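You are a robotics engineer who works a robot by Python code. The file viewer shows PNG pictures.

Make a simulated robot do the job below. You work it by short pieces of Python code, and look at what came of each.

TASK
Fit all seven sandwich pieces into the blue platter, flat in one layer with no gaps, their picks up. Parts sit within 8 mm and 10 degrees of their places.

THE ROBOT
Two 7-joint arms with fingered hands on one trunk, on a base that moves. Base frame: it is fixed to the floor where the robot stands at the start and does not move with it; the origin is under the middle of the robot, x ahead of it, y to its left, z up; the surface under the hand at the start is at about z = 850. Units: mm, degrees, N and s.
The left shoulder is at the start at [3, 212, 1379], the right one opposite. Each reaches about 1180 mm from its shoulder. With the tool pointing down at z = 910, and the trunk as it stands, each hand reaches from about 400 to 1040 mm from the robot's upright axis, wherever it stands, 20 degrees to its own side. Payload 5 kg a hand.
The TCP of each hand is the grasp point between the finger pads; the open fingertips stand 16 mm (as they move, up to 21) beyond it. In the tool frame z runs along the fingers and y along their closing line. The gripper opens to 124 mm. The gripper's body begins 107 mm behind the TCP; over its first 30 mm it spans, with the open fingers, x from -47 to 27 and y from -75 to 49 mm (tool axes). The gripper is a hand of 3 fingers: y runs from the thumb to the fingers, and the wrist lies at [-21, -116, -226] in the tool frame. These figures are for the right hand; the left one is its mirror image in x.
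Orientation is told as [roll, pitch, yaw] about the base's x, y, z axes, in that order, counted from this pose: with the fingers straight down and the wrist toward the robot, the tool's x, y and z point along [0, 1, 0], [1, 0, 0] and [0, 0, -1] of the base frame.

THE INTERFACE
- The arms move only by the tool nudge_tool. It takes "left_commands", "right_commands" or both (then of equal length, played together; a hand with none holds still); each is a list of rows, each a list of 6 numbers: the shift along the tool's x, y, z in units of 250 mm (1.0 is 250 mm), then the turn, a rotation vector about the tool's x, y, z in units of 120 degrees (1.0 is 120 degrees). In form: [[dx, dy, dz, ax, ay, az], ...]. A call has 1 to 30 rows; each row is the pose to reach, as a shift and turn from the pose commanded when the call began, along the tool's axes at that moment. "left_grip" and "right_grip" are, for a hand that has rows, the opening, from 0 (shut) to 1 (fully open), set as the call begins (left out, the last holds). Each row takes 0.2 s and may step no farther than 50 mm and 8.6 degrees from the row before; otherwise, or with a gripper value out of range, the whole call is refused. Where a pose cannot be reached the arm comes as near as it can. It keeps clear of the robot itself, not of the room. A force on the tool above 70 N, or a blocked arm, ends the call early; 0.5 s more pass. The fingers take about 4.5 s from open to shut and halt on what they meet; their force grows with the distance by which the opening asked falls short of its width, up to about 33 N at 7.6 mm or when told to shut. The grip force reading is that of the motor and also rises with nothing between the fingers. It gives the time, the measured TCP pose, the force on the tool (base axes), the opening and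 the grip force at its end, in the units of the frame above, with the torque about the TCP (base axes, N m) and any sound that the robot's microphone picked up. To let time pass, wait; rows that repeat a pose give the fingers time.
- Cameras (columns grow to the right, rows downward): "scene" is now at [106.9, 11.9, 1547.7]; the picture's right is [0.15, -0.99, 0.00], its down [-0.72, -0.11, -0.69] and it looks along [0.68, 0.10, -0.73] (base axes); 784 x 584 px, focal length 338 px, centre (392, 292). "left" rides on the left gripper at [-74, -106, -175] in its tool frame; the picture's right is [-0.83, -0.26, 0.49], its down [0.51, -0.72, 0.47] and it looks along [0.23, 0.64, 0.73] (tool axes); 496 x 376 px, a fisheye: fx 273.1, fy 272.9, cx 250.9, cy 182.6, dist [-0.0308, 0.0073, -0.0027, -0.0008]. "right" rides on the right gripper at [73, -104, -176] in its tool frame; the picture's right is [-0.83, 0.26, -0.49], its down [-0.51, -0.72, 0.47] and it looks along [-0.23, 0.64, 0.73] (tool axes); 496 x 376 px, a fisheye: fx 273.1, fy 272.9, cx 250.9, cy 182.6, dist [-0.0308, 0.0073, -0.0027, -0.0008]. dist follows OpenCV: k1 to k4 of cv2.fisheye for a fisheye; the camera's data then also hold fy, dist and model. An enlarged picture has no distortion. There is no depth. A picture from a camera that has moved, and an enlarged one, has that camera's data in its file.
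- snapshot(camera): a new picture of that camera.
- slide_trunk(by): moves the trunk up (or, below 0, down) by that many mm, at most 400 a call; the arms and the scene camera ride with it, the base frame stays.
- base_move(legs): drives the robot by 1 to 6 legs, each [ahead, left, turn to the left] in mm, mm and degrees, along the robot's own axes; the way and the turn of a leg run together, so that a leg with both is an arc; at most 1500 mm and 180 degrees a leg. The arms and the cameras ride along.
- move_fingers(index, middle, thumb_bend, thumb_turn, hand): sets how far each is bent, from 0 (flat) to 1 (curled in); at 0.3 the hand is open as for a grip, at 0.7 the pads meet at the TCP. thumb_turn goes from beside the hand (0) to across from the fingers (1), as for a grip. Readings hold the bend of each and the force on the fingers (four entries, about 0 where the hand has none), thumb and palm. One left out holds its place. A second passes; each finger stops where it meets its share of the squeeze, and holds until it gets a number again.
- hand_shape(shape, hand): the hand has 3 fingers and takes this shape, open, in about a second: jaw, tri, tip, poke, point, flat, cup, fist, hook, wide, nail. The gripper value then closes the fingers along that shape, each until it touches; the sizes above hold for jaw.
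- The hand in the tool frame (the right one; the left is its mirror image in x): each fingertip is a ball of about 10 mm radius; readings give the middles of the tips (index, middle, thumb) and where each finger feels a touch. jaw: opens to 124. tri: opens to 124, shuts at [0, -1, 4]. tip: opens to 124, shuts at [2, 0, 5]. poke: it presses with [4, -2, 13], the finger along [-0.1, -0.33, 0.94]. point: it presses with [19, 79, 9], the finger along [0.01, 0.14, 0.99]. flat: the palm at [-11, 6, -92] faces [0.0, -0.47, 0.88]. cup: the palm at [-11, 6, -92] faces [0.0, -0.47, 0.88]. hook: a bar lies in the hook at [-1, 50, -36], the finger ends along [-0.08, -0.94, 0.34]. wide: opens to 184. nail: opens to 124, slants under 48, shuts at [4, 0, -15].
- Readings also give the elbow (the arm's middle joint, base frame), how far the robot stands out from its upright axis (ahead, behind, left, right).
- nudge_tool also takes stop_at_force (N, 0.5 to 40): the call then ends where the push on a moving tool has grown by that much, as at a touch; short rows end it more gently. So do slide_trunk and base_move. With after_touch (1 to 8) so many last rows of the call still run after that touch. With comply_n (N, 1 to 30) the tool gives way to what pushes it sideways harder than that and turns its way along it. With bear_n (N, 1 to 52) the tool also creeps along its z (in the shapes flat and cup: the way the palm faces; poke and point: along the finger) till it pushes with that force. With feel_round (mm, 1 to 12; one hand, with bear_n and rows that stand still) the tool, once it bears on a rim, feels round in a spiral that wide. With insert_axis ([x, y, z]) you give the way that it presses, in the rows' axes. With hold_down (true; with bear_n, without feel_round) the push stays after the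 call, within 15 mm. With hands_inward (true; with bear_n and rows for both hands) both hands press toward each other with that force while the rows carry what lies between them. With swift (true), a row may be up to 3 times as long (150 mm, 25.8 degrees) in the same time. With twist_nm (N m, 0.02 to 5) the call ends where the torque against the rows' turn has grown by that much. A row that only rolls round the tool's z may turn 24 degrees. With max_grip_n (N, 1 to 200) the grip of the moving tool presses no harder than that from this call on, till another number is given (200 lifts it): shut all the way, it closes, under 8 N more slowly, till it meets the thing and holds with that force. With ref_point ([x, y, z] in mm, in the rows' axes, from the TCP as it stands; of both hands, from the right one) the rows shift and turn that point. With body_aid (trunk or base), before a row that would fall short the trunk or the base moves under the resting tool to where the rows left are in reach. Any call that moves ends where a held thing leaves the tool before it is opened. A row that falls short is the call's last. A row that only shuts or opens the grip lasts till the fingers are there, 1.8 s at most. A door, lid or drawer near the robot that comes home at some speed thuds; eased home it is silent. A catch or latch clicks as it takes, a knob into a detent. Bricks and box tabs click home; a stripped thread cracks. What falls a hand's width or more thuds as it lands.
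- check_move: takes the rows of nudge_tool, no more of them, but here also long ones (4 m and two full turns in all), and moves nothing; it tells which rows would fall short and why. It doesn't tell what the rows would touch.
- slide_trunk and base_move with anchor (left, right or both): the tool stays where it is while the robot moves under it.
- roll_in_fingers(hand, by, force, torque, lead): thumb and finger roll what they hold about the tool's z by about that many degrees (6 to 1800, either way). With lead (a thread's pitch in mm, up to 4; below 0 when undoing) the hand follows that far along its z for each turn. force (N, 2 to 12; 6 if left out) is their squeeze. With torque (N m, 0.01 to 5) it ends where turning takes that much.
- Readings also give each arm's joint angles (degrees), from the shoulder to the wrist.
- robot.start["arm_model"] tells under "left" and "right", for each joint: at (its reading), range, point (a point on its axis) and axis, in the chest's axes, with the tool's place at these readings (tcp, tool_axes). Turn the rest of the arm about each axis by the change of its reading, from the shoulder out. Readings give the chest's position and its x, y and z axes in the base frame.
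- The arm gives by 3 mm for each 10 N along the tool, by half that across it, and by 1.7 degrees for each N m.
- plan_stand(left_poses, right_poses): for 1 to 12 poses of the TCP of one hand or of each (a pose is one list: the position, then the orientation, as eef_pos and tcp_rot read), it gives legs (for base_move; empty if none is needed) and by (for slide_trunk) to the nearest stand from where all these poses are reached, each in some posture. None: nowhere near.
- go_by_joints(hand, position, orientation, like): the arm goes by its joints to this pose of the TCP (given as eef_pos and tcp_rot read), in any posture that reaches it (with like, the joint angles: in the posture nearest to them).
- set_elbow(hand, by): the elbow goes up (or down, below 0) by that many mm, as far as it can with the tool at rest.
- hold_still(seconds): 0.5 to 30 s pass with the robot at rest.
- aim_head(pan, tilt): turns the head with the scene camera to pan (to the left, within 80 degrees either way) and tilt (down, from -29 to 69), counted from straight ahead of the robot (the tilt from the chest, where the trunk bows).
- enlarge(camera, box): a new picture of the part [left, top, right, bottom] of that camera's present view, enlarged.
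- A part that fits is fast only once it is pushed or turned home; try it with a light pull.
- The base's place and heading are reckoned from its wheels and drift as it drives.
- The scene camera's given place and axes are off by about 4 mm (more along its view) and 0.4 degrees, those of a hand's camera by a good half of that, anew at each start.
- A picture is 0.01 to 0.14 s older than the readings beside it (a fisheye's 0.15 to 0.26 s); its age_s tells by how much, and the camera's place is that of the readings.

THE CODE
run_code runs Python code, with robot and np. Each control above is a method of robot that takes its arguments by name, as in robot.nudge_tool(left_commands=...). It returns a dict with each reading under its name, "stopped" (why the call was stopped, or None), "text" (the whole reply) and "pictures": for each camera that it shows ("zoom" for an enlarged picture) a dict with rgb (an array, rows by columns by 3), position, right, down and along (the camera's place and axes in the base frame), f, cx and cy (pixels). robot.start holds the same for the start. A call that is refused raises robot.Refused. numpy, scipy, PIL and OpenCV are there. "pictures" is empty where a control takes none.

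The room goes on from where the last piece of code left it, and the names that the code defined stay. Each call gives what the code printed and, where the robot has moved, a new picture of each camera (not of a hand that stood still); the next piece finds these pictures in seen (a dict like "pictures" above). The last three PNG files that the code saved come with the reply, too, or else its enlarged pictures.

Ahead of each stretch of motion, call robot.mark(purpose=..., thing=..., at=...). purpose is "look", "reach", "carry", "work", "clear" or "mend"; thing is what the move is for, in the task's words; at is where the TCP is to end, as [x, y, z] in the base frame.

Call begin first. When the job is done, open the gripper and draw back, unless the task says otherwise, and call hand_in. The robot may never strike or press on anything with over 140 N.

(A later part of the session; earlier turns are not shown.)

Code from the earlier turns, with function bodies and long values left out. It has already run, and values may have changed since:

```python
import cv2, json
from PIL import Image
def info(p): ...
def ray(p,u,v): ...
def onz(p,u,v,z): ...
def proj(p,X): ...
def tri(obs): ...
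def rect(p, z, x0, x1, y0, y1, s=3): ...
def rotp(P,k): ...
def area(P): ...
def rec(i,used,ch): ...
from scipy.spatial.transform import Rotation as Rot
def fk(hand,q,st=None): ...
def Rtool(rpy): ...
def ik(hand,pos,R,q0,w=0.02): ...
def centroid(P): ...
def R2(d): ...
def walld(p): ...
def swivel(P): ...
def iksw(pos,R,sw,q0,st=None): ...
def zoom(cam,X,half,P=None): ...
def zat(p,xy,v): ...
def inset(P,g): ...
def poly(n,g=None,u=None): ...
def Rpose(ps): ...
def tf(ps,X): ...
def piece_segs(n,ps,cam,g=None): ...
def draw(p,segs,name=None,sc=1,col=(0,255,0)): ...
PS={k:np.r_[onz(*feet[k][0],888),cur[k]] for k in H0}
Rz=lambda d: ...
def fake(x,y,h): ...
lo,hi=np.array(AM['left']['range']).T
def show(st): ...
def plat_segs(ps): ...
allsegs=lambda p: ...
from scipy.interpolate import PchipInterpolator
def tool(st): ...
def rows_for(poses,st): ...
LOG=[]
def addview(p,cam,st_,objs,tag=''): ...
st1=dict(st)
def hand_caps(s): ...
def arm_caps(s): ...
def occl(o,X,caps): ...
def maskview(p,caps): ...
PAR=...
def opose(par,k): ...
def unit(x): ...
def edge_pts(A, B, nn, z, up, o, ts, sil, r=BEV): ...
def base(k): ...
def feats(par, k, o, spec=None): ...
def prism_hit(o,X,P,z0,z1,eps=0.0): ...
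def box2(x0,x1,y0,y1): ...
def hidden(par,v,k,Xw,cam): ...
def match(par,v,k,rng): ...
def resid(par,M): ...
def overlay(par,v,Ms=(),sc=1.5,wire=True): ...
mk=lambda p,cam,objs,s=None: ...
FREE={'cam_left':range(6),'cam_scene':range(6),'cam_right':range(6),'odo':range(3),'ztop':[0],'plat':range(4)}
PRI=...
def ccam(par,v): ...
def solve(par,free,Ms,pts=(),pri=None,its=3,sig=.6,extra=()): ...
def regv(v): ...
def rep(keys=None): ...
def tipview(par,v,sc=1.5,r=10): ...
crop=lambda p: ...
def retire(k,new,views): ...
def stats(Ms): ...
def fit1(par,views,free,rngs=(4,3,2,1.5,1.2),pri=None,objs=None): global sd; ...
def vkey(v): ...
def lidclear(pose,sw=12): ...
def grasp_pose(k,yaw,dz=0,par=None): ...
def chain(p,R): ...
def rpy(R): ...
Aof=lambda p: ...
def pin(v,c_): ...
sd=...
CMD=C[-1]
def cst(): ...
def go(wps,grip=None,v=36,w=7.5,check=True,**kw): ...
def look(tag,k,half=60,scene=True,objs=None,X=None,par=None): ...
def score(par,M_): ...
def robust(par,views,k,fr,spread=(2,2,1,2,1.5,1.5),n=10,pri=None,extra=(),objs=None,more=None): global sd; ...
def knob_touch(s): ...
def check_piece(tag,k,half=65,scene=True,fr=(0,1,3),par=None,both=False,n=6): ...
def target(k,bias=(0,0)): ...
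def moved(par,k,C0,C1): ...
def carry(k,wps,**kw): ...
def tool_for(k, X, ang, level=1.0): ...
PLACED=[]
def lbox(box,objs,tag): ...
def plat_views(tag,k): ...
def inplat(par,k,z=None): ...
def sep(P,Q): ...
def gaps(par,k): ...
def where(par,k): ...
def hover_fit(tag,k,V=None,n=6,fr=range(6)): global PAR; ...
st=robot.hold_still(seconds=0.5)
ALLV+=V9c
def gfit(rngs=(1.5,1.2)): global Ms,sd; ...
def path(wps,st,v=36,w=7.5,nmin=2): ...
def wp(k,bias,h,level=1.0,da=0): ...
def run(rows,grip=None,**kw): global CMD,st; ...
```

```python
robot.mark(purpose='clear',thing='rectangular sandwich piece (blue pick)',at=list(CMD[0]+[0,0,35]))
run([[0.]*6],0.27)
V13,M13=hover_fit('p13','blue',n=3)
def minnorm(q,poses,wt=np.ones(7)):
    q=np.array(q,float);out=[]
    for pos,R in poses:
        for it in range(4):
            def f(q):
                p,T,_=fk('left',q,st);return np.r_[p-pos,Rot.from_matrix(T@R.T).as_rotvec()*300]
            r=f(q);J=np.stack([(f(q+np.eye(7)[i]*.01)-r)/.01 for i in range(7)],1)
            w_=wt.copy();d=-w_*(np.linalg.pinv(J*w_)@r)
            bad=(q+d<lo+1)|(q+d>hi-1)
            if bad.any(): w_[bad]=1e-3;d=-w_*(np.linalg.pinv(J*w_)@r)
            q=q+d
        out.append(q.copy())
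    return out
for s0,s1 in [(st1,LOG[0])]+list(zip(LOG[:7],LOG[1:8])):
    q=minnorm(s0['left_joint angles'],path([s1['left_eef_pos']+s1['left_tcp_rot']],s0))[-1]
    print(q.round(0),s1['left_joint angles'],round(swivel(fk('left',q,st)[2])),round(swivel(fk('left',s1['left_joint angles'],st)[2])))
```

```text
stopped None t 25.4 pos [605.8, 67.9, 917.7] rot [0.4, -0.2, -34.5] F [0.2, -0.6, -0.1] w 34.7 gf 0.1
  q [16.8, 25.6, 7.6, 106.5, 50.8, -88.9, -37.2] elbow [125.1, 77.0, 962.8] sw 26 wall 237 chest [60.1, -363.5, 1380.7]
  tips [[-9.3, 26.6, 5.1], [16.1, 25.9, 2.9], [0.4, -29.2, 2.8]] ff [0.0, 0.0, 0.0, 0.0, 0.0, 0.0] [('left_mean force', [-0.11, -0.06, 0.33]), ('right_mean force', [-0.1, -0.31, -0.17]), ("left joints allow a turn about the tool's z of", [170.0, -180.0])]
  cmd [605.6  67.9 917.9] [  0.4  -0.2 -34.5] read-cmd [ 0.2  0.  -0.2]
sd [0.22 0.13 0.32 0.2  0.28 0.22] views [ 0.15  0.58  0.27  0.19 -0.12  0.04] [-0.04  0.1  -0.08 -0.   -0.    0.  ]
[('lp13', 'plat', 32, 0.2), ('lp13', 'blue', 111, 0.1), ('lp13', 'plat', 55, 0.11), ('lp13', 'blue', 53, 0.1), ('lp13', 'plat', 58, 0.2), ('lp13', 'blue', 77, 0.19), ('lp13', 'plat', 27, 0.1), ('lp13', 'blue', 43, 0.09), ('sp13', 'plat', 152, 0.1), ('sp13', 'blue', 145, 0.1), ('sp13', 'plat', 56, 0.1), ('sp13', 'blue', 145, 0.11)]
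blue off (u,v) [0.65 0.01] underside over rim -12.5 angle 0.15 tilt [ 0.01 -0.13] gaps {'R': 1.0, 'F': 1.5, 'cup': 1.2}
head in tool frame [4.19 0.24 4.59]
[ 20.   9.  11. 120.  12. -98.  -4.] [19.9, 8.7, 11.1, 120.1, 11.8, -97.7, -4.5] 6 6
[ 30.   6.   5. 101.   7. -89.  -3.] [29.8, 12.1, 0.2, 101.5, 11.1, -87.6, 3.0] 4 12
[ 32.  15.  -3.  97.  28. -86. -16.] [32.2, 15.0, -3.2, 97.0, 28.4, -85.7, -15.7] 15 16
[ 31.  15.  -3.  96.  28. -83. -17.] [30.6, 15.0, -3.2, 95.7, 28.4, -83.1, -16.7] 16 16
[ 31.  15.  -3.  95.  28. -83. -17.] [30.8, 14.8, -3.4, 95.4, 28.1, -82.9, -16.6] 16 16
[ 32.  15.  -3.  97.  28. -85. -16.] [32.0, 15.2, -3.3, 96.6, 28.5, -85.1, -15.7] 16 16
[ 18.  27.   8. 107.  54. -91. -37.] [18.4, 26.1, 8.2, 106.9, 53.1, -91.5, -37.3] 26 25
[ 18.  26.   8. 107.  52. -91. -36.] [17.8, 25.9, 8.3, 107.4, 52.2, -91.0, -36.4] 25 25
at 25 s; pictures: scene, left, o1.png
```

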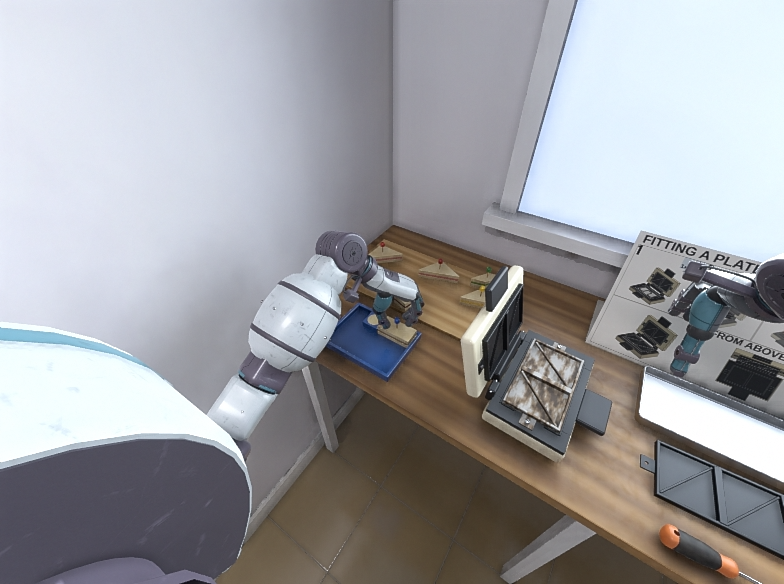

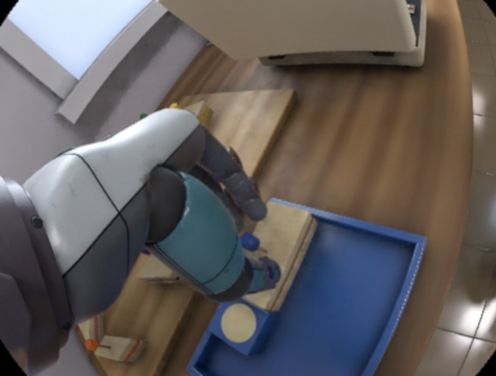

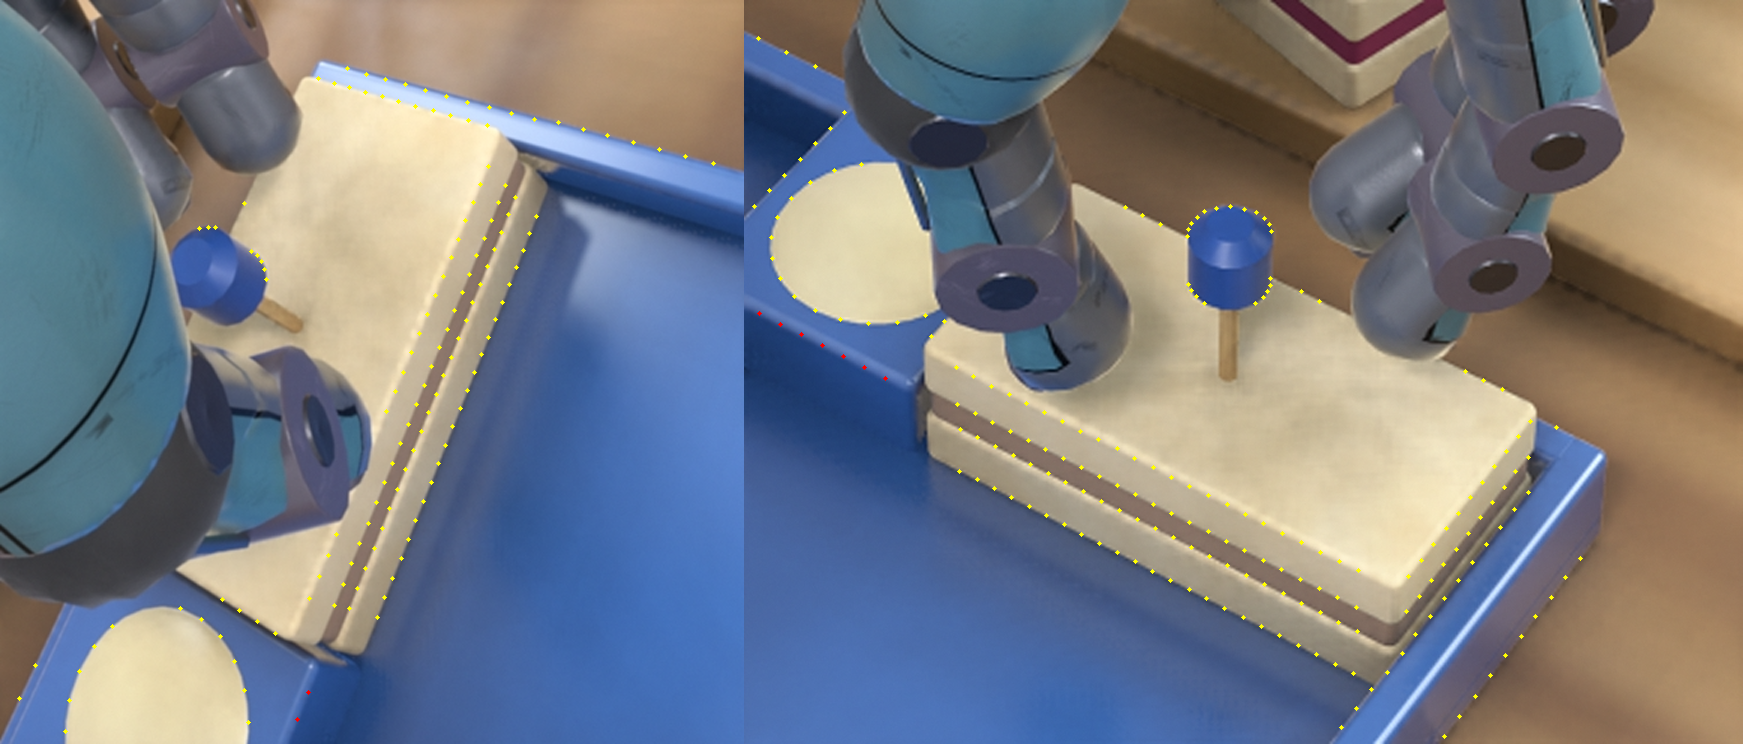

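```python
PLACED.append('blue');FLOOR=-12.6
Lp=np.vstack([np.linspace([728,-125,z],[639,-134,z],12) for z in (1075,1095,1112)]+[np.linspace([811,-121-(1060-z)*.2,z],[557,-151-(1060-z)*.2,z],30) for z in (1060,1030,1000,960)])+[0,6,0]
Lr=np.r_[np.full(36,9),np.full(120,16)]
def clear_q(q):
    p,T,P=fk('left',q,st);s=dict(st);s['left_joint angles']=q;s['left_eef_pos']=p;s['left_tcp_rot']=rpy(T)
    caps=arm_caps(s)+[(P[3],P[3]+.01,95)];lid=[];wall=[];tab=[]
    for a_,b_,r in caps:
        C=np.linspace(a_,b_,12);lid.append((np.linalg.norm(C[:,None]-Lp[None],axis=2)-Lr).min()-r);wall.append(min(walld(a_),walld(b_))+8-r)
        dv=np.minimum(0,(C[:,:2]-[413,262])@R2(8.3)[:,0]);tab.append(np.hypot(dv,np.maximum(0,C[:,2]-850)).min()-r)
    return dict(sw=swivel(P),marg=np.minimum(q-lo,hi-q).min(),lid=min(lid),wall=min(wall),tab=min(tab[-6:]))
def sim(legs,q=None,s=None):
    q=st['left_joint angles'] if q is None else q;s=s or cst()
    for wps in legs:
        Q=minnorm(q,path(wps,s));cs=[clear_q(x) for x in Q];q=Q[-1];s=dict(s,left_eef_pos=wps[-1][:3],left_tcp_rot=wps[-1][3:])
        print(np.round(wps[-1]),'q',q.round(0),'sw',round(cs[-1]['sw']),{k:round(min(c_[k] for c_ in cs)) for k in ('marg','lid','wall','tab')})
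    return q,s
KT=np.array([4.1,0.2,4.5])
def up(s,dz): return list(np.array(s['left_eef_pos'])+[0,0,dz])+list(s['left_tcp_rot'])
q,s=st['left_joint angles'],cst()
for k,yaw,zc in [('purple',85,965),('red1',45,990),('yellow',-35,990),('red2',-50,990),('orange',30,990),('green',-30,990)]:
    X,ang=target(k);y2=yaw+ang-PAR[k][3]-5;g=grasp_pose(k,yaw);print(k)
    q,s=sim([[up(s,35),grasp_pose(k,yaw,30)],[g],[grasp_pose(k,yaw,zc-925),[X[0],X[1],zc,0,0,y2]],[[X[0],X[1],918,0,0,y2]]],q,s)
```

```text
purple
[719. 140. 954.   0.   0.  85.] q [  36.    2.    7.   91.  -36. -103.   55.] sw -1 {'marg': 12, 'lid': 31, 'wall': 144, 'tab': 108}
[719. 140. 924.   0.   0.  85.] q [  35.    2.    7.   90.  -36. -100.   57.] sw -1 {'marg': 13, 'lid': 28, 'wall': 203, 'tab': 109}
[510.  68. 965.   0.   0. -84.] q [  19.   35.    5.  106.   78. -110.  -70.] sw 35 {'marg': 5, 'lid': 30, 'wall': 84, 'tab': 108}
[510.  68. 918.   0.   0. -84.] q [  16.   34.    4.  104.   75. -107.  -74.] sw 36 {'marg': 6, 'lid': 150, 'wall': 86, 'tab': 162}
red1
[823. 316. 954.   0.   0.  45.] q [ 48.  20.   8.  65.  -2. -75.  20.] sw 10 {'marg': 7, 'lid': 151, 'wall': 49, 'tab': 139}
[823. 316. 924.   0.   0.  45.] q [ 47.  20.   8.  63.  -3. -71.  20.] sw 10 {'marg': 41, 'lid': 192, 'wall': 49, 'tab': 140}
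[556.  48. 990.   0.   0. -48.] q [  18.   28.   10.  114.   61. -101.  -41.] sw 26 {'marg': 14, 'lid': 120, 'wall': 49, 'tab': 138}
[556.  48. 918.   0.   0. -48.] q [ 13.  26.  10. 110.  58. -95. -47.] sw 26 {'marg': 15, 'lid': 123, 'wall': 138, 'tab': 156}
yellow
[848. -33. 954.   0.   0. -35.] q [ 46.  13.  -7.  75.  39. -84. -37.] sw 15 {'marg': 17, 'lid': 33, 'wall': 144, 'tab': 118}
[848. -33. 924.   0.   0. -35.] q [ 45.  13.  -7.  73.  39. -81. -38.] sw 16 {'marg': 32, 'lid': 39, 'wall': 255, 'tab': 116}
[578. 185. 990.   0.   0.  34.] q [ 17.  19.  17. 118.   9. -96.  13.] sw 15 {'marg': 19, 'lid': 39, 'wall': 147, 'tab': 118}
[578. 185. 918.   0.   0.  34.] q [ 13.  17.  17. 114.   8. -87.  13.] sw 16 {'marg': 20, 'lid': 174, 'wall': 147, 'tab': 153}
red2
[870. 126. 954.   0.   0. -50.] q [ 60.  21.  -8.  45.  53. -85. -67.] sw 19 {'marg': 24, 'lid': 174, 'wall': 106, 'tab': 148}
[870. 126. 924.   0.   0. -50.] q [ 60.  21.  -8.  42.  53. -82. -70.] sw 19 {'marg': 31, 'lid': 169, 'wall': 112, 'tab': 197}
[505. 169. 990.   0.   0.  62.] q [  12.   18.   14.  127.   -8. -107.   37.] sw 17 {'marg': 8, 'lid': 163, 'wall': 110, 'tab': 152}
[505. 169. 918.   0.   0.  62.] q [  7.  16.  13. 123.  -9. -98.  39.] sw 17 {'marg': 9, 'lid': 152, 'wall': 145, 'tab': 173}
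orange
[716. 292. 954.   0.   0.  30.] q [ 32.  28.   8.  87.  17. -80.  10.] sw 22 {'marg': 14, 'lid': 155, 'wall': 53, 'tab': 157}
[716. 292. 924.   0.   0.  30.] q [ 31.  27.   8.  85.  16. -77.  10.] sw 22 {'marg': 36, 'lid': 254, 'wall': 53, 'tab': 147}
[554. 112. 990.   0.   0.  36.] q [  13.   21.    9.  126.    7. -100.   26.] sw 21 {'marg': 15, 'lid': 137, 'wall': 53, 'tab': 156}
[554. 112. 918.   0.   0.  36.] q [  7.  20.   8. 122.   5. -91.  26.] sw 22 {'marg': 17, 'lid': 106, 'wall': 188, 'tab': 170}
green
[934.  -4. 954.   0.   0. -30.] q [ 58.  15. -15.  54.  43. -72. -36.] sw 22 {'marg': 21, 'lid': 65, 'wall': 182, 'tab': 129}
[934.  -4. 924.   0.   0. -30.] q [ 57.  14. -15.  52.  43. -70. -38.] sw 21 {'marg': 37, 'lid': 67, 'wall': 249, 'tab': 166}
[527. 132. 990.   0.   0.  43.] q [  10.   25.    9.  128.    7. -102.   34.] sw 26 {'marg': 13, 'lid': 74, 'wall': 152, 'tab': 135}
[527. 132. 918.   0.   0.  43.] q [  5.  23.   8. 124.   4. -92.  35.] sw 27 {'marg': 15, 'lid': 124, 'wall': 158, 'tab': 183}
at 25 s; pictures: none, as the robot has not moved
```

```python
NAME=dict(blue='rectangular sandwich piece (blue pick)',purple='trapezoid sandwich piece (purple pick)',yellow='trapezoid sandwich piece (yellow pick)',red1='large triangular sandwich piece (red pick, left on the board)',red2='large triangular sandwich piece (red pick, middle of the board)',orange='parallelogram sandwich piece (orange pick)',green='parallelogram sandwich piece (green pick)')
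TAG=[20]
def tag(): TAG[0]+=1;return 'p%d'%TAG[0]
def reach(k,yaw,grip=None,zmid=968):
    g=grasp_pose(k,yaw);robot.mark(purpose='reach',thing=NAME[k],at=[float(x) for x in g[:3]])
    a_=np.array(up(cst(),27));b_=np.array(grasp_pose(k,yaw,27))
    m1=a_+(b_-a_)*.18;m1[2]=zmid;m2=a_+(b_-a_)*.8;m2[2]=zmid
    sim([[list(a_),list(m1),list(m2),list(b_)]])
    go([a_,m1,m2,b_],grip)
    return check_piece(tag(),k)
V,P_=reach('purple',80)
```

```text
[719. 140. 951.   0.   0.  80.] q [  35.    4.    5.   93.  -32. -102.   52.] sw 1 {'marg': 13, 'lid': 41, 'wall': 144, 'tab': 112}
stopped None t 29.8 pos [720.2, 138.9, 949.3] rot [-0.2, 0.3, 79.8] F [0.2, 0.6, -0.4] w 34.7 gf 0.1
  q [34.9, 9.3, 0.3, 92.8, -26.1, -104.2, 57.1] elbow [286.0, -35.8, 979.1] sw 8 wall 371 chest [60.5, -363.4, 1380.4]
  tips [[-9.3, 26.6, 5.1], [16.1, 25.9, 2.9], [0.7, -28.2, 2.5]] ff [0.1, 0.0, 0.0, 0.1, 0.0, 0.1] [("left joints allow a turn about the tool's z of", [260.0, -140.0])]
  cmd [719.14 140.03 950.67] [-0.  0. 80.] read-cmd [ 1.06 -1.13 -1.37]
seen [715.91 142.22   0.    -6.83   0.     0.  ] change [0.77 1.28 0.   0.92 0.   0.  ] [(94, 0.09)]
head in tool frame [ 3.57  1.59 31.5 ]
at 30 s; pictures: scene, left, o1.png
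```

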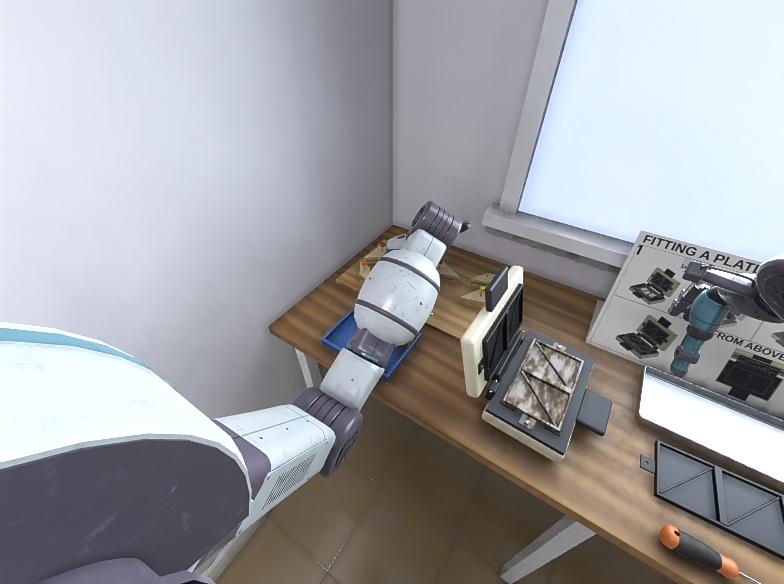

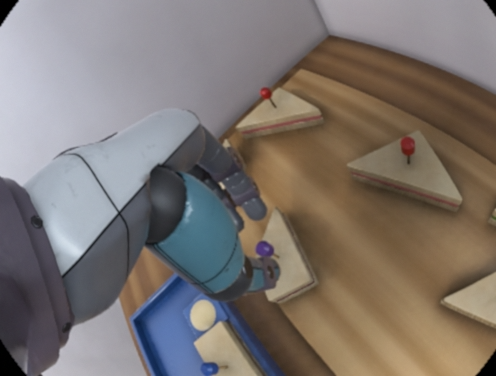

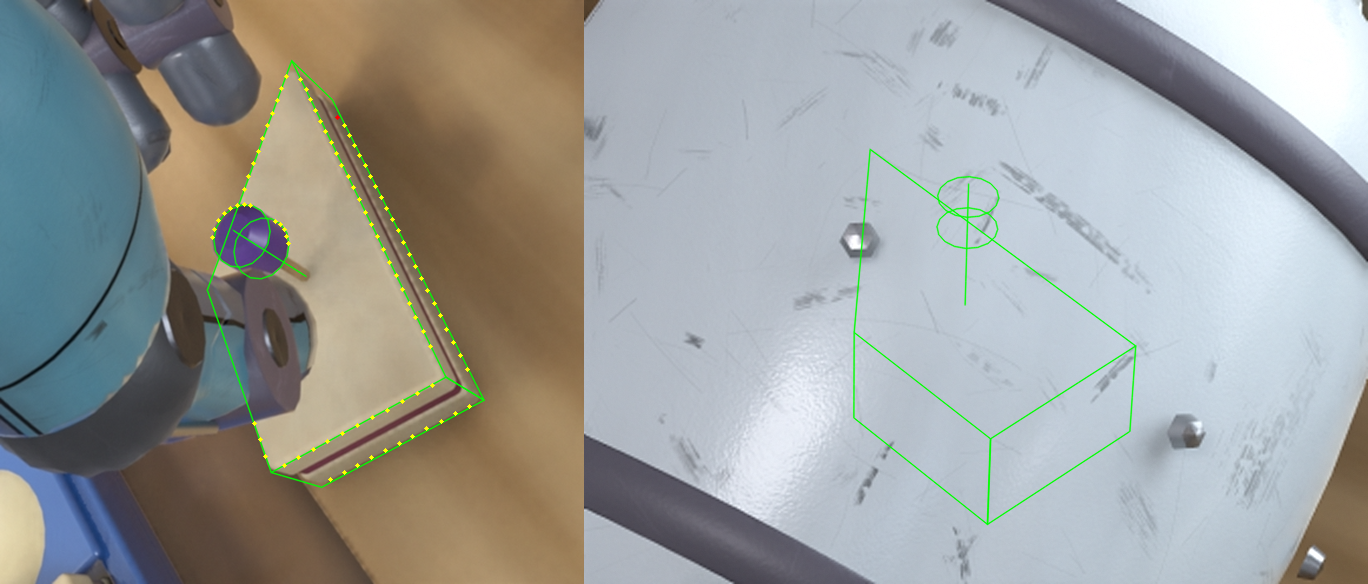

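```python
def freeze(k):
    retire(k,k+'_0',ALLV);PAR[k+'_0']=PAR[k].copy();FREE[k+'_0']=FREE.pop(k)
def pinch(k,yaw,P0,mix=.6):
    global st
    if k in FREE: freeze(k)
    if np.linalg.norm(P0[k][:2]-PAR[k][:2])>4: mix=1
    PAR[k]=PAR[k]*(1-mix)+P0[k]*mix
    go([grasp_pose(k,yaw)],0.22,v=14)
    V,P_=check_piece(tag(),k,scene=False,n=4)
    g=grasp_pose(k,yaw,0,P_);d=np.linalg.norm(np.array(g[:3])-CMD[0])
    M_=[match(P_,V[0],k,1.1)]
    if d>4 or score(P_,M_)<25: raise Exception('not centred: %.1f, score %.0f'%(d,score(P_,M_)))
    PAR[k]=P_[k]
    r_=rows_for([(np.array(g[:3]),Rtool(g[3:]))],cst())*2 if d>.8 else [[0.]*6]
    run(r_,0,max_grip_n=6)
    for i in range(4):
        if st['left_finger forces'][4]>3: break
        st=robot.hold_still(seconds=0.5);show(st)
    V,P_=check_piece(tag(),k,scene=False,n=8,fr=range(4));PAR[k]=P_[k]
pinch('purple',80,P_)
```

```text
stopped None t 31.5 pos [720.5, 139.0, 923.4] rot [-0.2, 0.3, 79.8] F [-0.2, 0.1, 0.3] w 26.7 gf 0.0
  q [33.6, 8.9, 0.4, 91.2, -26.2, -101.6, 58.5] elbow [276.9, -39.3, 971.1] sw 8 wall 373 chest [60.5, -363.4, 1380.4]
  tips [[-8.5, 23.8, 5.7], [15.6, 23.3, 5.1], [0.2, -24.2, 3.7]] ff [0.1, 0.1, 0.0, 0.0, 0.0, 0.0] [("left joints allow a turn about the tool's z of", [260.0, -140.0])]
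  cmd [719.6  140.8  923.67] [ 0.  0. 80.] read-cmd [ 0.9  -1.8  -0.27]
seen [715.65 143.27   0.    -7.45   0.     0.  ] change [ 0.06  1.56  0.   -0.25  0.    0.  ] [(73, 0.1)]
head in tool frame [4.31 1.74 4.5 ]
stopped None t 32.3 pos [720.0, 142.0, 922.9] rot [-0.2, 0.3, 79.8] F [0.2, 0.1, -0.4] w 5.2 gf 0.0
  q [33.7, 9.0, 0.5, 91.0, -26.1, -101.5, 58.4] elbow [279.6, -39.9, 972.1] sw 8 wall 374 chest [60.5, -363.5, 1380.4]
  tips [[-7.9, 9.9, 6.2], [15.1, 13.4, 5.1], [-0.6, -14.9, 3.9]] ff [0.1, 0.4, 0.0, 0.1, 0.6, 0.1] [('left_touch', [None, [8.8, 6.2, 4.9], [1.9, -5.8, 4.5]]), ("left joints allow a turn about the tool's z of", [260.0, -140.0])]
  cmd [719.66 142.36 923.67] [ 0.  0. 80.] read-cmd [ 0.34 -0.36 -0.77]
stopped None t 32.8 pos [719.9, 142.1, 922.6] rot [-0.2, 0.3, 79.8] F [-0.3, -0.6, 0.2] w 4.2 gf 4.5
  q [33.7, 9.0, 0.5, 91.0, -26.2, -101.5, 58.4] elbow [279.6, -39.9, 972.1] sw 8 wall 374 chest [60.6, -363.4, 1380.3]
  tips [[-8.8, 6.8, 4.1], [16.8, 12.7, 4.5], [-0.5, -12.3, 3.1]] ff [1.9, 2.4, 0.0, 0.0, 3.2, 0.0] [('left_mean force', [-0.06, -0.11, 0.27]), ('left_touch', [[-1.9, 3.9, 4.3], [10.7, 7.4, 4.6], [3.9, -5.0, 3.2]]), ('right_mean force', [-0.33, -0.1, 0.24])]
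seen [715.14 143.33  -0.32  -7.45   0.     0.  ] change [-0.52  0.07 -0.32 -0.    0.    0.  ] [(70, 0.1)]
head in tool frame [4.62 0.18 4.82]
at 33 s; pictures: scene, left, o1.png
```

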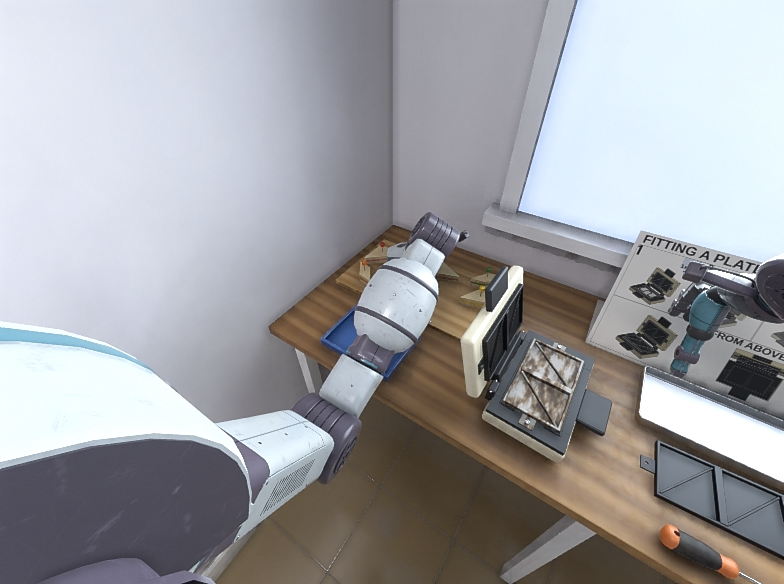

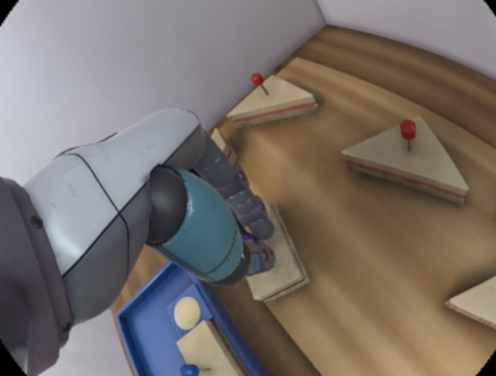

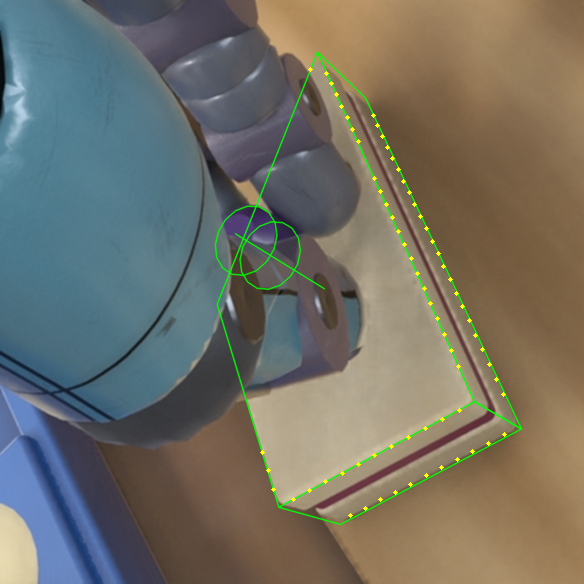

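```python
def transfer(k,bias,h,zmid=996,f1=.15,f2=.8,dry=False,v=30,w=7):
    b_=np.array(wp(k,bias,h,0));a_=np.array(up(cst(),14))
    robot.mark(purpose='carry',thing=NAME[k],at=[float(b_[0]),float(b_[1]),918.])
    m1=a_+(b_-a_)*f1;m1[2]=zmid;m2=a_+(b_-a_)*f2;m2[2]=zmid
    wps=[list(a_),list(m1),list(m2),list(b_)];sim([wps]);print(len(path(wps,cst(),v,w)))
    if not dry: carry(k,wps,v=v,w=w)
    return wps
def sweep(k,wps,v=30,w=7):
    # least distance of the carried piece from the other pieces, their picks and the platter
    out={}
    for p,R in path(wps,cst(),v/3,w/3):
        P_={k:PAR[k].copy(),'ztop':PAR['ztop']};moved(P_,k,CMD,(p,R));ps=opose(P_,k);Pk=tf(ps,np.c_[poly(k),np.full(len(poly(k)),-27.5)]);zb=Pk[:,2].min()
        for j in PS:
            if j==k: continue
            pj=opose(PAR,j);Pj=tf(pj,np.c_[poly(j),np.zeros(len(poly(j)))])
            d=min(max(sep(Pk[:,:2],Pj[:,:2]),zb-pj[2]),max(-cv2.pointPolygonTest(Pk[:,:2].astype(np.float32),(float(pj[0]),float(pj[1])),True)-7,zb-pj[2]-38))
            out[j]=min(out.get(j,99),round(float(d),1))
    return {j:d for j,d in out.items() if d<30}
wps=transfer('purple',(0,1.5),6,f1=.3,f2=.72,dry=True,w=7.8);print(sweep('purple',wps))
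if min(sweep('purple',wps).values())>8 and len(path(wps,cst(),30,7.8))<=30:
    carry('purple',wps,v=30,w=7.8)
    V,P_=check_piece(tag(),'purple',fr=range(6),both=True,n=10)
```

```text
[507.  68. 937.   0.   0. -84.] q [  17.   39.    2.  105.   80. -104.  -71.] sw 41 {'marg': 11, 'lid': 57, 'wall': 62, 'tab': 118}
26
{'blue': 11.4}
stopped None t 38.4 pos [508.2, 66.5, 936.1] rot [0.3, -0.1, -84.2] F [0.4, -0.5, 0.0] w 0.3 gf 6.1
  q [16.5, 44.9, -3.6, 105.3, 84.4, -97.6, -71.0] elbow [87.3, 197.2, 1050.6] sw 49 wall 113 chest [60.2, -363.4, 1380.6]
  tips [[-10.1, 5.5, 5.2], [15.6, 11.8, 4.6], [-2.6, -12.2, 4.3]] ff [2.8, 5.3, 0.0, 0.0, 5.1, 0.1] [('left_touch', [[-0.8, 3.8, 5.5], [11.0, 7.1, 5.5], [1.7, -4.4, 3.6]]), ("left joints allow a turn about the tool's z of", [130.0, -220.0])]
  cmd [506.56  67.82 936.62] [  0.     0.   -84.06] read-cmd [ 1.64 -1.32 -0.52]
numpy/_core/fromnumeric.py:3860: RuntimeWarning: Mean of empty slice.
  return _methods._mean(a, axis=axis, dtype=dtype,
numpy/_core/_methods.py:144: RuntimeWarning: invalid value encountered in scalar divide
  ret = ret.dtype.type(ret / rcount)
seen [ 515.6    67.22    7.96 -161.1    17.89   -4.69] change [ 4.43 -0.9  -4.66 10.41 17.89 -4.69] [(0, nan), (64, 0.35)]
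head in tool frame [ 5.64 10.29 11.01]
at 38 s; pictures: scene, left, o1.png
```

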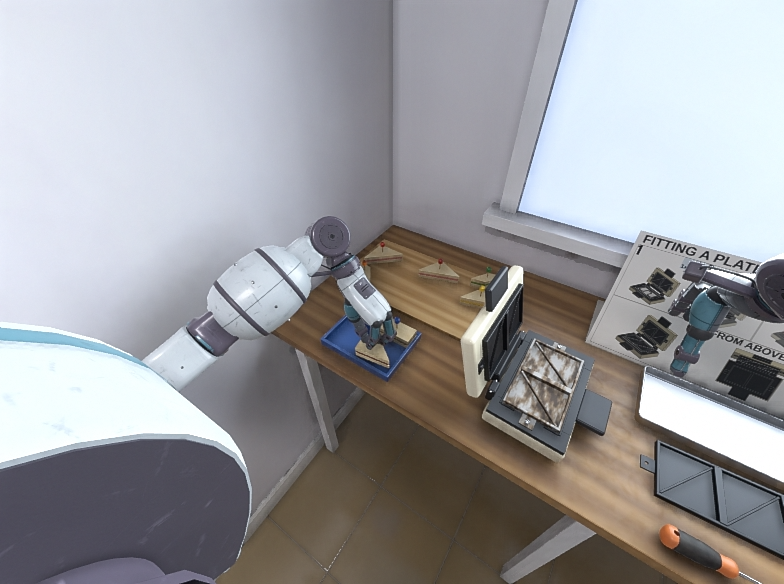

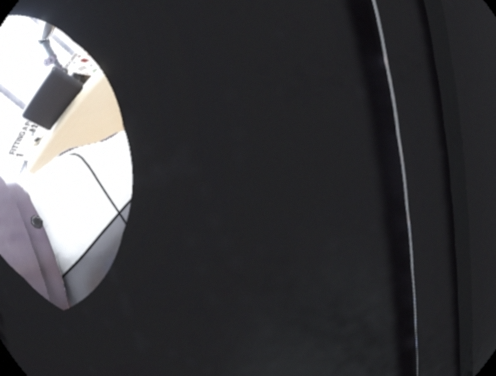

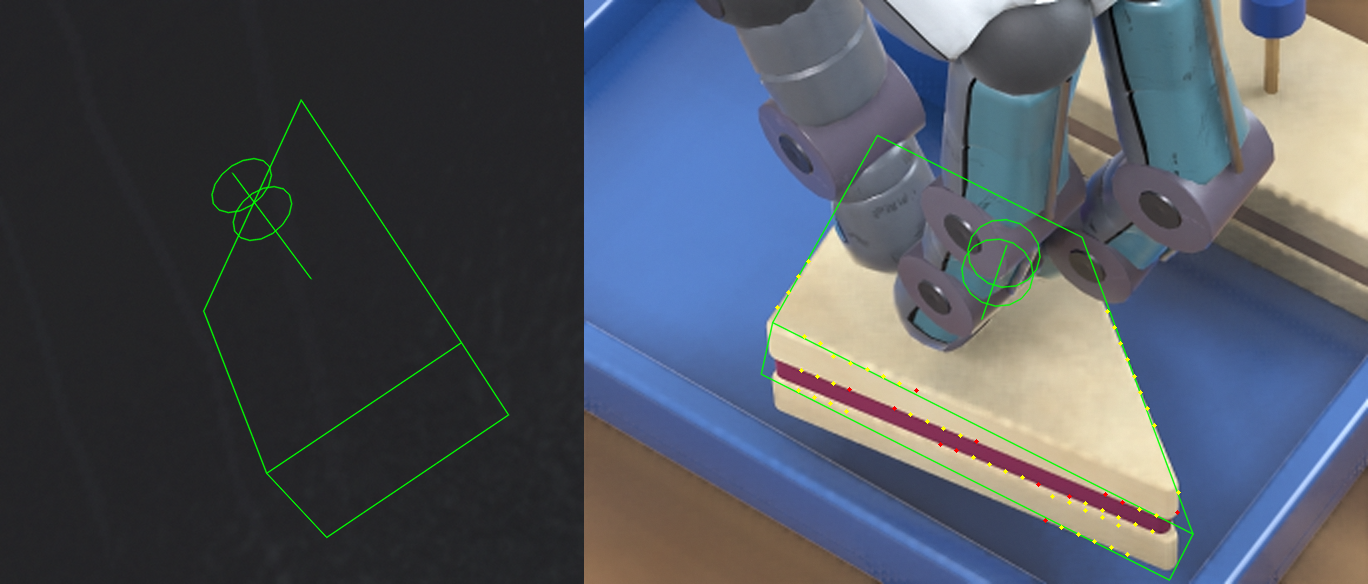

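```python
print(st['stands out'],walld(np.array([78.5,-361])),walld(np.array([0,0])))
Sn=dict(p=seen['scene'],cam='scene',tag='p1');cS=ccam(PAR,Sn)
zz=zoom('scene',[430,360,850],30);Image.fromarray(zz['rgb']).save('o2.png')
zz2=robot.enlarge(camera='scene',box=[220,440,340,540])['pictures']['zoom'];Image.fromarray(zz2['rgb']).save('o3.png')
def knob_block(k,sdv=(1.5,1.5,1.0),kt=None):
    X=(CMD[0]+tool(st)[0])/2+CMD[1]@(KT if kt is None else kt)
    return ((lambda p_:tf(opose(p_,k),[0,0,29.5])-X),1/np.array(sdv),{k},50)
def scene_fit(k,n=8,ztop=None,spread=(1,1,1,3,1,1),tilt=2.):
    t=tag();objs=['plat',k]+[j for j in PLACED if j!=k]
    V=[pin(dict(p=zoom('scene',PAR['plat'][:3]+[0,0,10],44),cam='scene',st=st,objs=list(objs),tag=t,stag=t),CMD),pin(dict(p=zoom('scene',opose(PAR,k)[:3],24),cam='scene',st=st,objs=list(objs),tag=t,stag=t),CMD)]
    PAR['v_scene_'+t]=np.zeros(6);PRI['v_scene_'+t]=(np.zeros(6),[.3,.3,.3,.03,.03,.03])
    fit1(PAR,V,{'v_scene_'+t:range(6)},(2,1.3),objs=[j for j in objs if j!=k])
    pri=dict(PRI);m_=PAR[k].copy();m_[4:]=0;sd_=[99,99,99,99,tilt,tilt]
    if ztop is not None: m_[2]=ztop-PAR['ztop'][0];sd_[2]=.2
    pri[k]=(m_,sd_)
    P_,M_=robust(PAR,V,k,range(6),spread=spread,n=n,objs=[k],pri=pri,extra=[knob_block(k)]);PAR[k]=P_[k]
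    print('sd',np.array(list(sd.values())));stats(M_);where(PAR,k);print('head in tool frame',CMD[1].T@(tf(opose(PAR,k),[0,0,29.5])-CMD[0]))
    Image.fromarray(overlay(PAR,V[1],M_,1.4,False)).save('o1.png');return V
PAR['purple'][3]+=8
scene_fit('purple');
```

```text
[769.0, 260.0, 638.0, 606.0] 663.9067709821276 295.4474838393501
sd [0.44 0.49 0.87 0.39 0.71 0.6 ]
[('sp25', 'purple', 111, 0.1), ('sp25', 'purple', 110, 0.1)]
purple off (u,v) [1.98 2.72] underside over rim 5.9 angle 7.62 tilt [ 0.46 -0.2 ] gaps {'R': -1.6, 'N': -0.3}
head in tool frame [5.68 2.54 4.89]
at 38 s; pictures: o2.png, o3.png, o1.png
```

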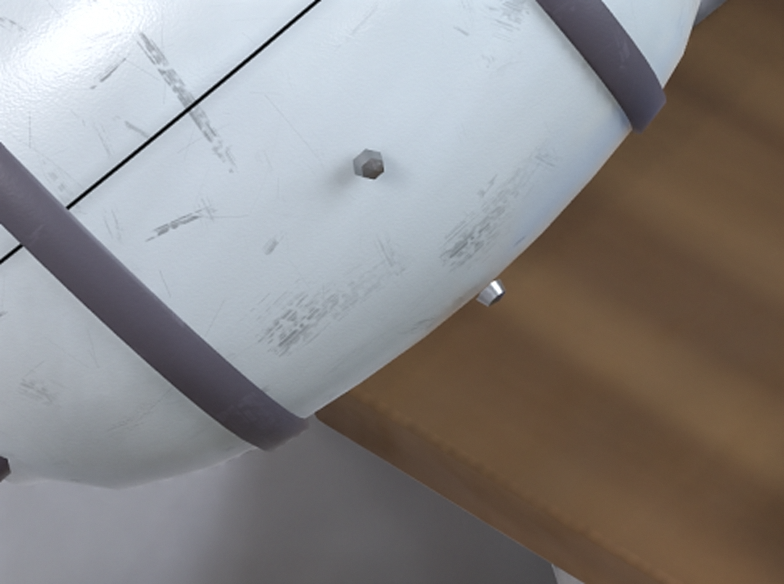

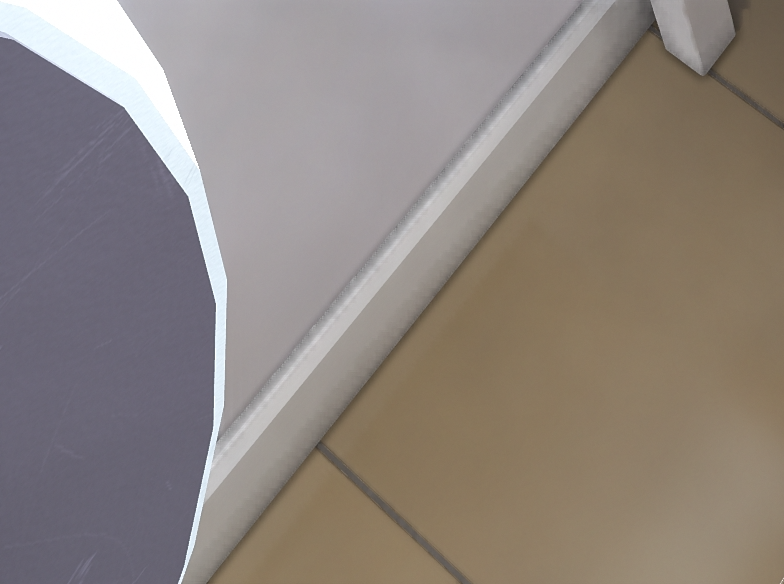

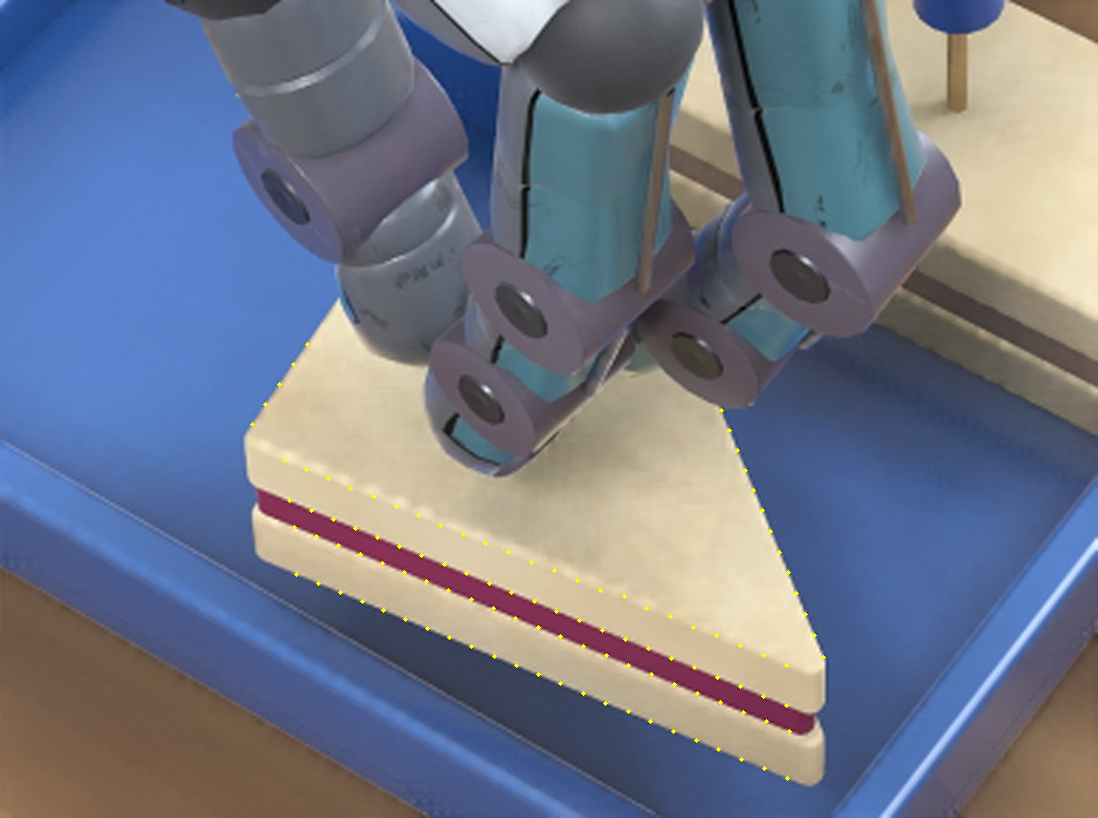

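```python
cz=ccam(PAR,dict(p=zz2,cam='scene',tag='p1'));print('skirting',[walld(onz(cz,u,v,0)) for u,v in ((318,445),(652,30))])
st=robot.set_elbow(hand='left',by=-35);show(st);print(st['stands out'])
scene_fit('purple',n=3)
w=wp('purple',(-1.0,2.0),3,0);sim([[w]])
```

```text
skirting [np.float64(5.929696767511101), np.float64(6.306533026834074)]
stopped None t 39.4 pos [508.2, 66.6, 936.0] rot [0.2, -0.1, -84.2] F [0.7, -0.1, -1.1] w 0.4 gf 3.7
  q [16.2, 39.8, 0.7, 105.2, 80.5, -103.0, -71.8] elbow [93.9, 168.4, 1024.1] sw 42 wall 142 chest [61.6, -362.2, 1382.0]
  tips [[-10.1, 5.5, 5.2], [15.6, 11.8, 4.6], [-0.7, -12.1, 4.0]] ff [2.1, 5.4, 0.1, 0.0, 5.7, 0.0] [('left_touch', [[-0.9, 2.7, 5.8], [11.5, 7.6, 4.8], [1.8, -3.8, 3.7]])]
[769.0, 260.0, 614.0, 606.0]
sd [0.44 0.49 0.87 0.38 0.69 0.6 ]
[('sp26', 'purple', 112, 0.1), ('sp26', 'purple', 111, 0.1)]
purple off (u,v) [1.79 2.72] underside over rim 5.9 angle 6.14 tilt [ 0.71 -0.01] gaps {'R': -1.1, 'N': 0.6}
head in tool frame [5.83 2.61 4.94]
[506.  71. 934.  -0.   0. -90.] q [  18.   41.   -1.  104.   82. -106.  -76.] sw 43 {'marg': 9, 'lid': 153, 'wall': 52, 'tab': 181}
at 39 s; pictures: scene, o1.png
```

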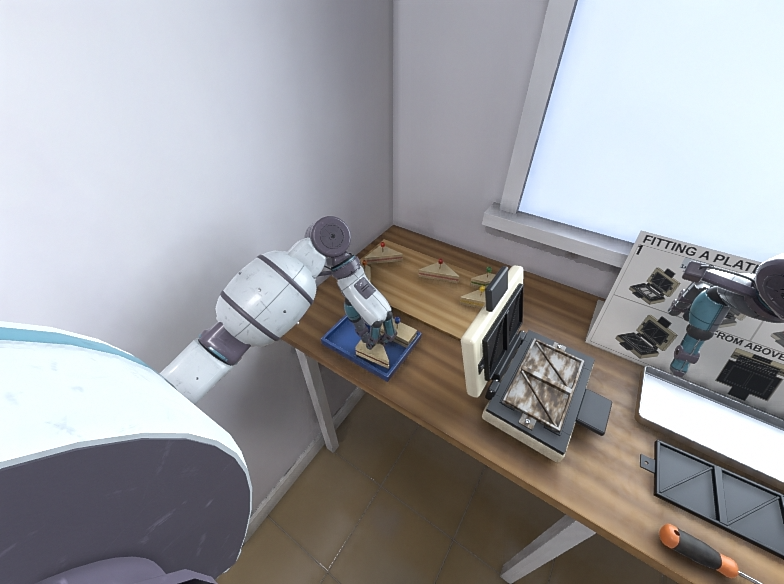

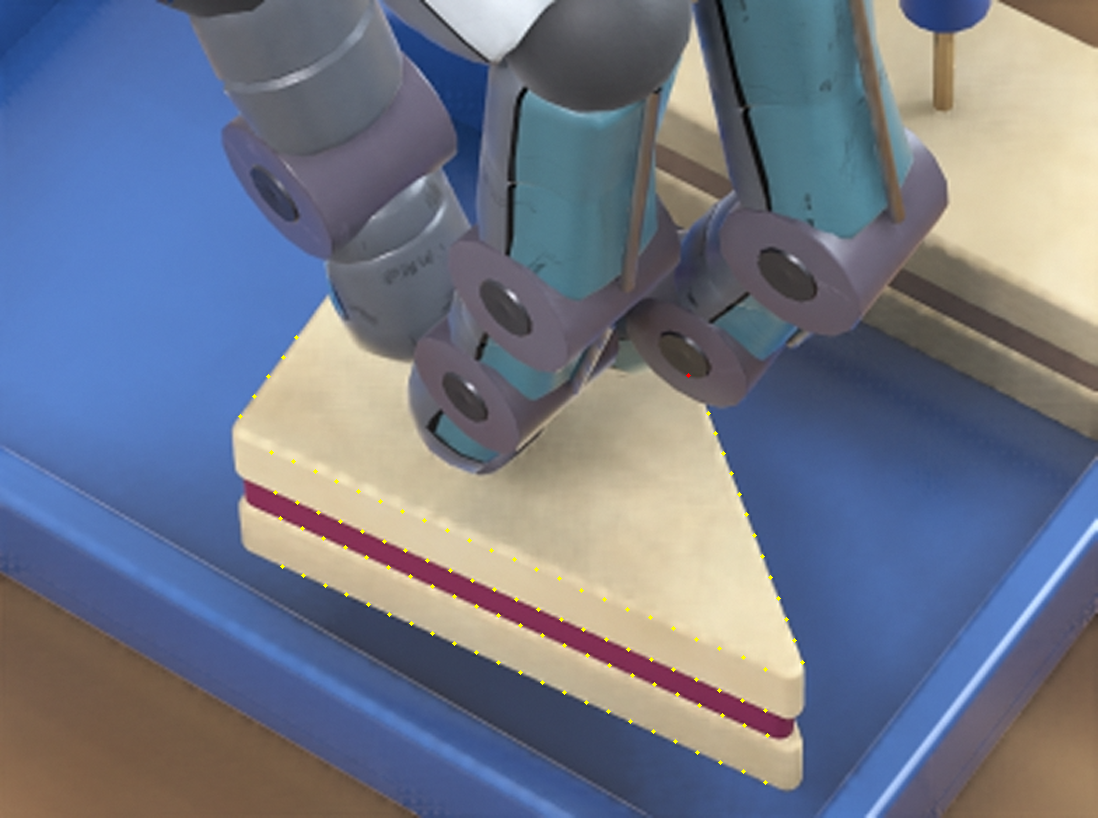

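```python
carry('purple',[wp('purple',(-1.0,2.0),3,0),wp('purple',(-1.0,2.0),-9,0)],v=7,w=4)
print(st['stands out']);scene_fit('purple',n=4);
```

```text
stopped None t 41.0 pos [505.9, 71.4, 920.4] rot [-0.3, -0.3, -90.3] F [-0.3, 0.0, -0.8] w 3.9 gf 4.4
  q [18.0, 45.7, -6.8, 102.4, 85.8, -99.1, -77.0] elbow [94.4, 198.7, 1055.2] sw 51 wall 112 chest [61.8, -362.5, 1381.8]
  tips [[-8.7, 5.9, 4.1], [15.2, 11.7, 5.0], [0.1, -12.5, 2.9]] ff [2.1, 5.6, 0.0, 0.0, 4.5, 0.0] [('left_touch', [[-1.2, 3.2, 3.3], [9.8, 6.6, 4.1], [1.9, -4.1, 4.3]]), ("left joints allow a turn about the tool's z of", [130.0, -230.0])]
  cmd [505.69  71.11 921.74] [ -0.08   0.01 -90.2 ] read-cmd [ 0.21  0.29 -1.34]
[769.0, 260.0, 641.0, 606.0]
sd [0.44 0.49 0.89 0.31 0.64 0.83]
[('sp27', 'purple', 89, 0.09), ('sp27', 'purple', 88, 0.01)]
purple off (u,v) [-3.42  1.18] underside over rim -9.2 angle -0.85 tilt [1.93 0.53] gaps {'R': 6.4, 'N': 2.0}
head in tool frame [5.2  1.55 5.19]
at 41 s; pictures: scene, left, o1.png
```

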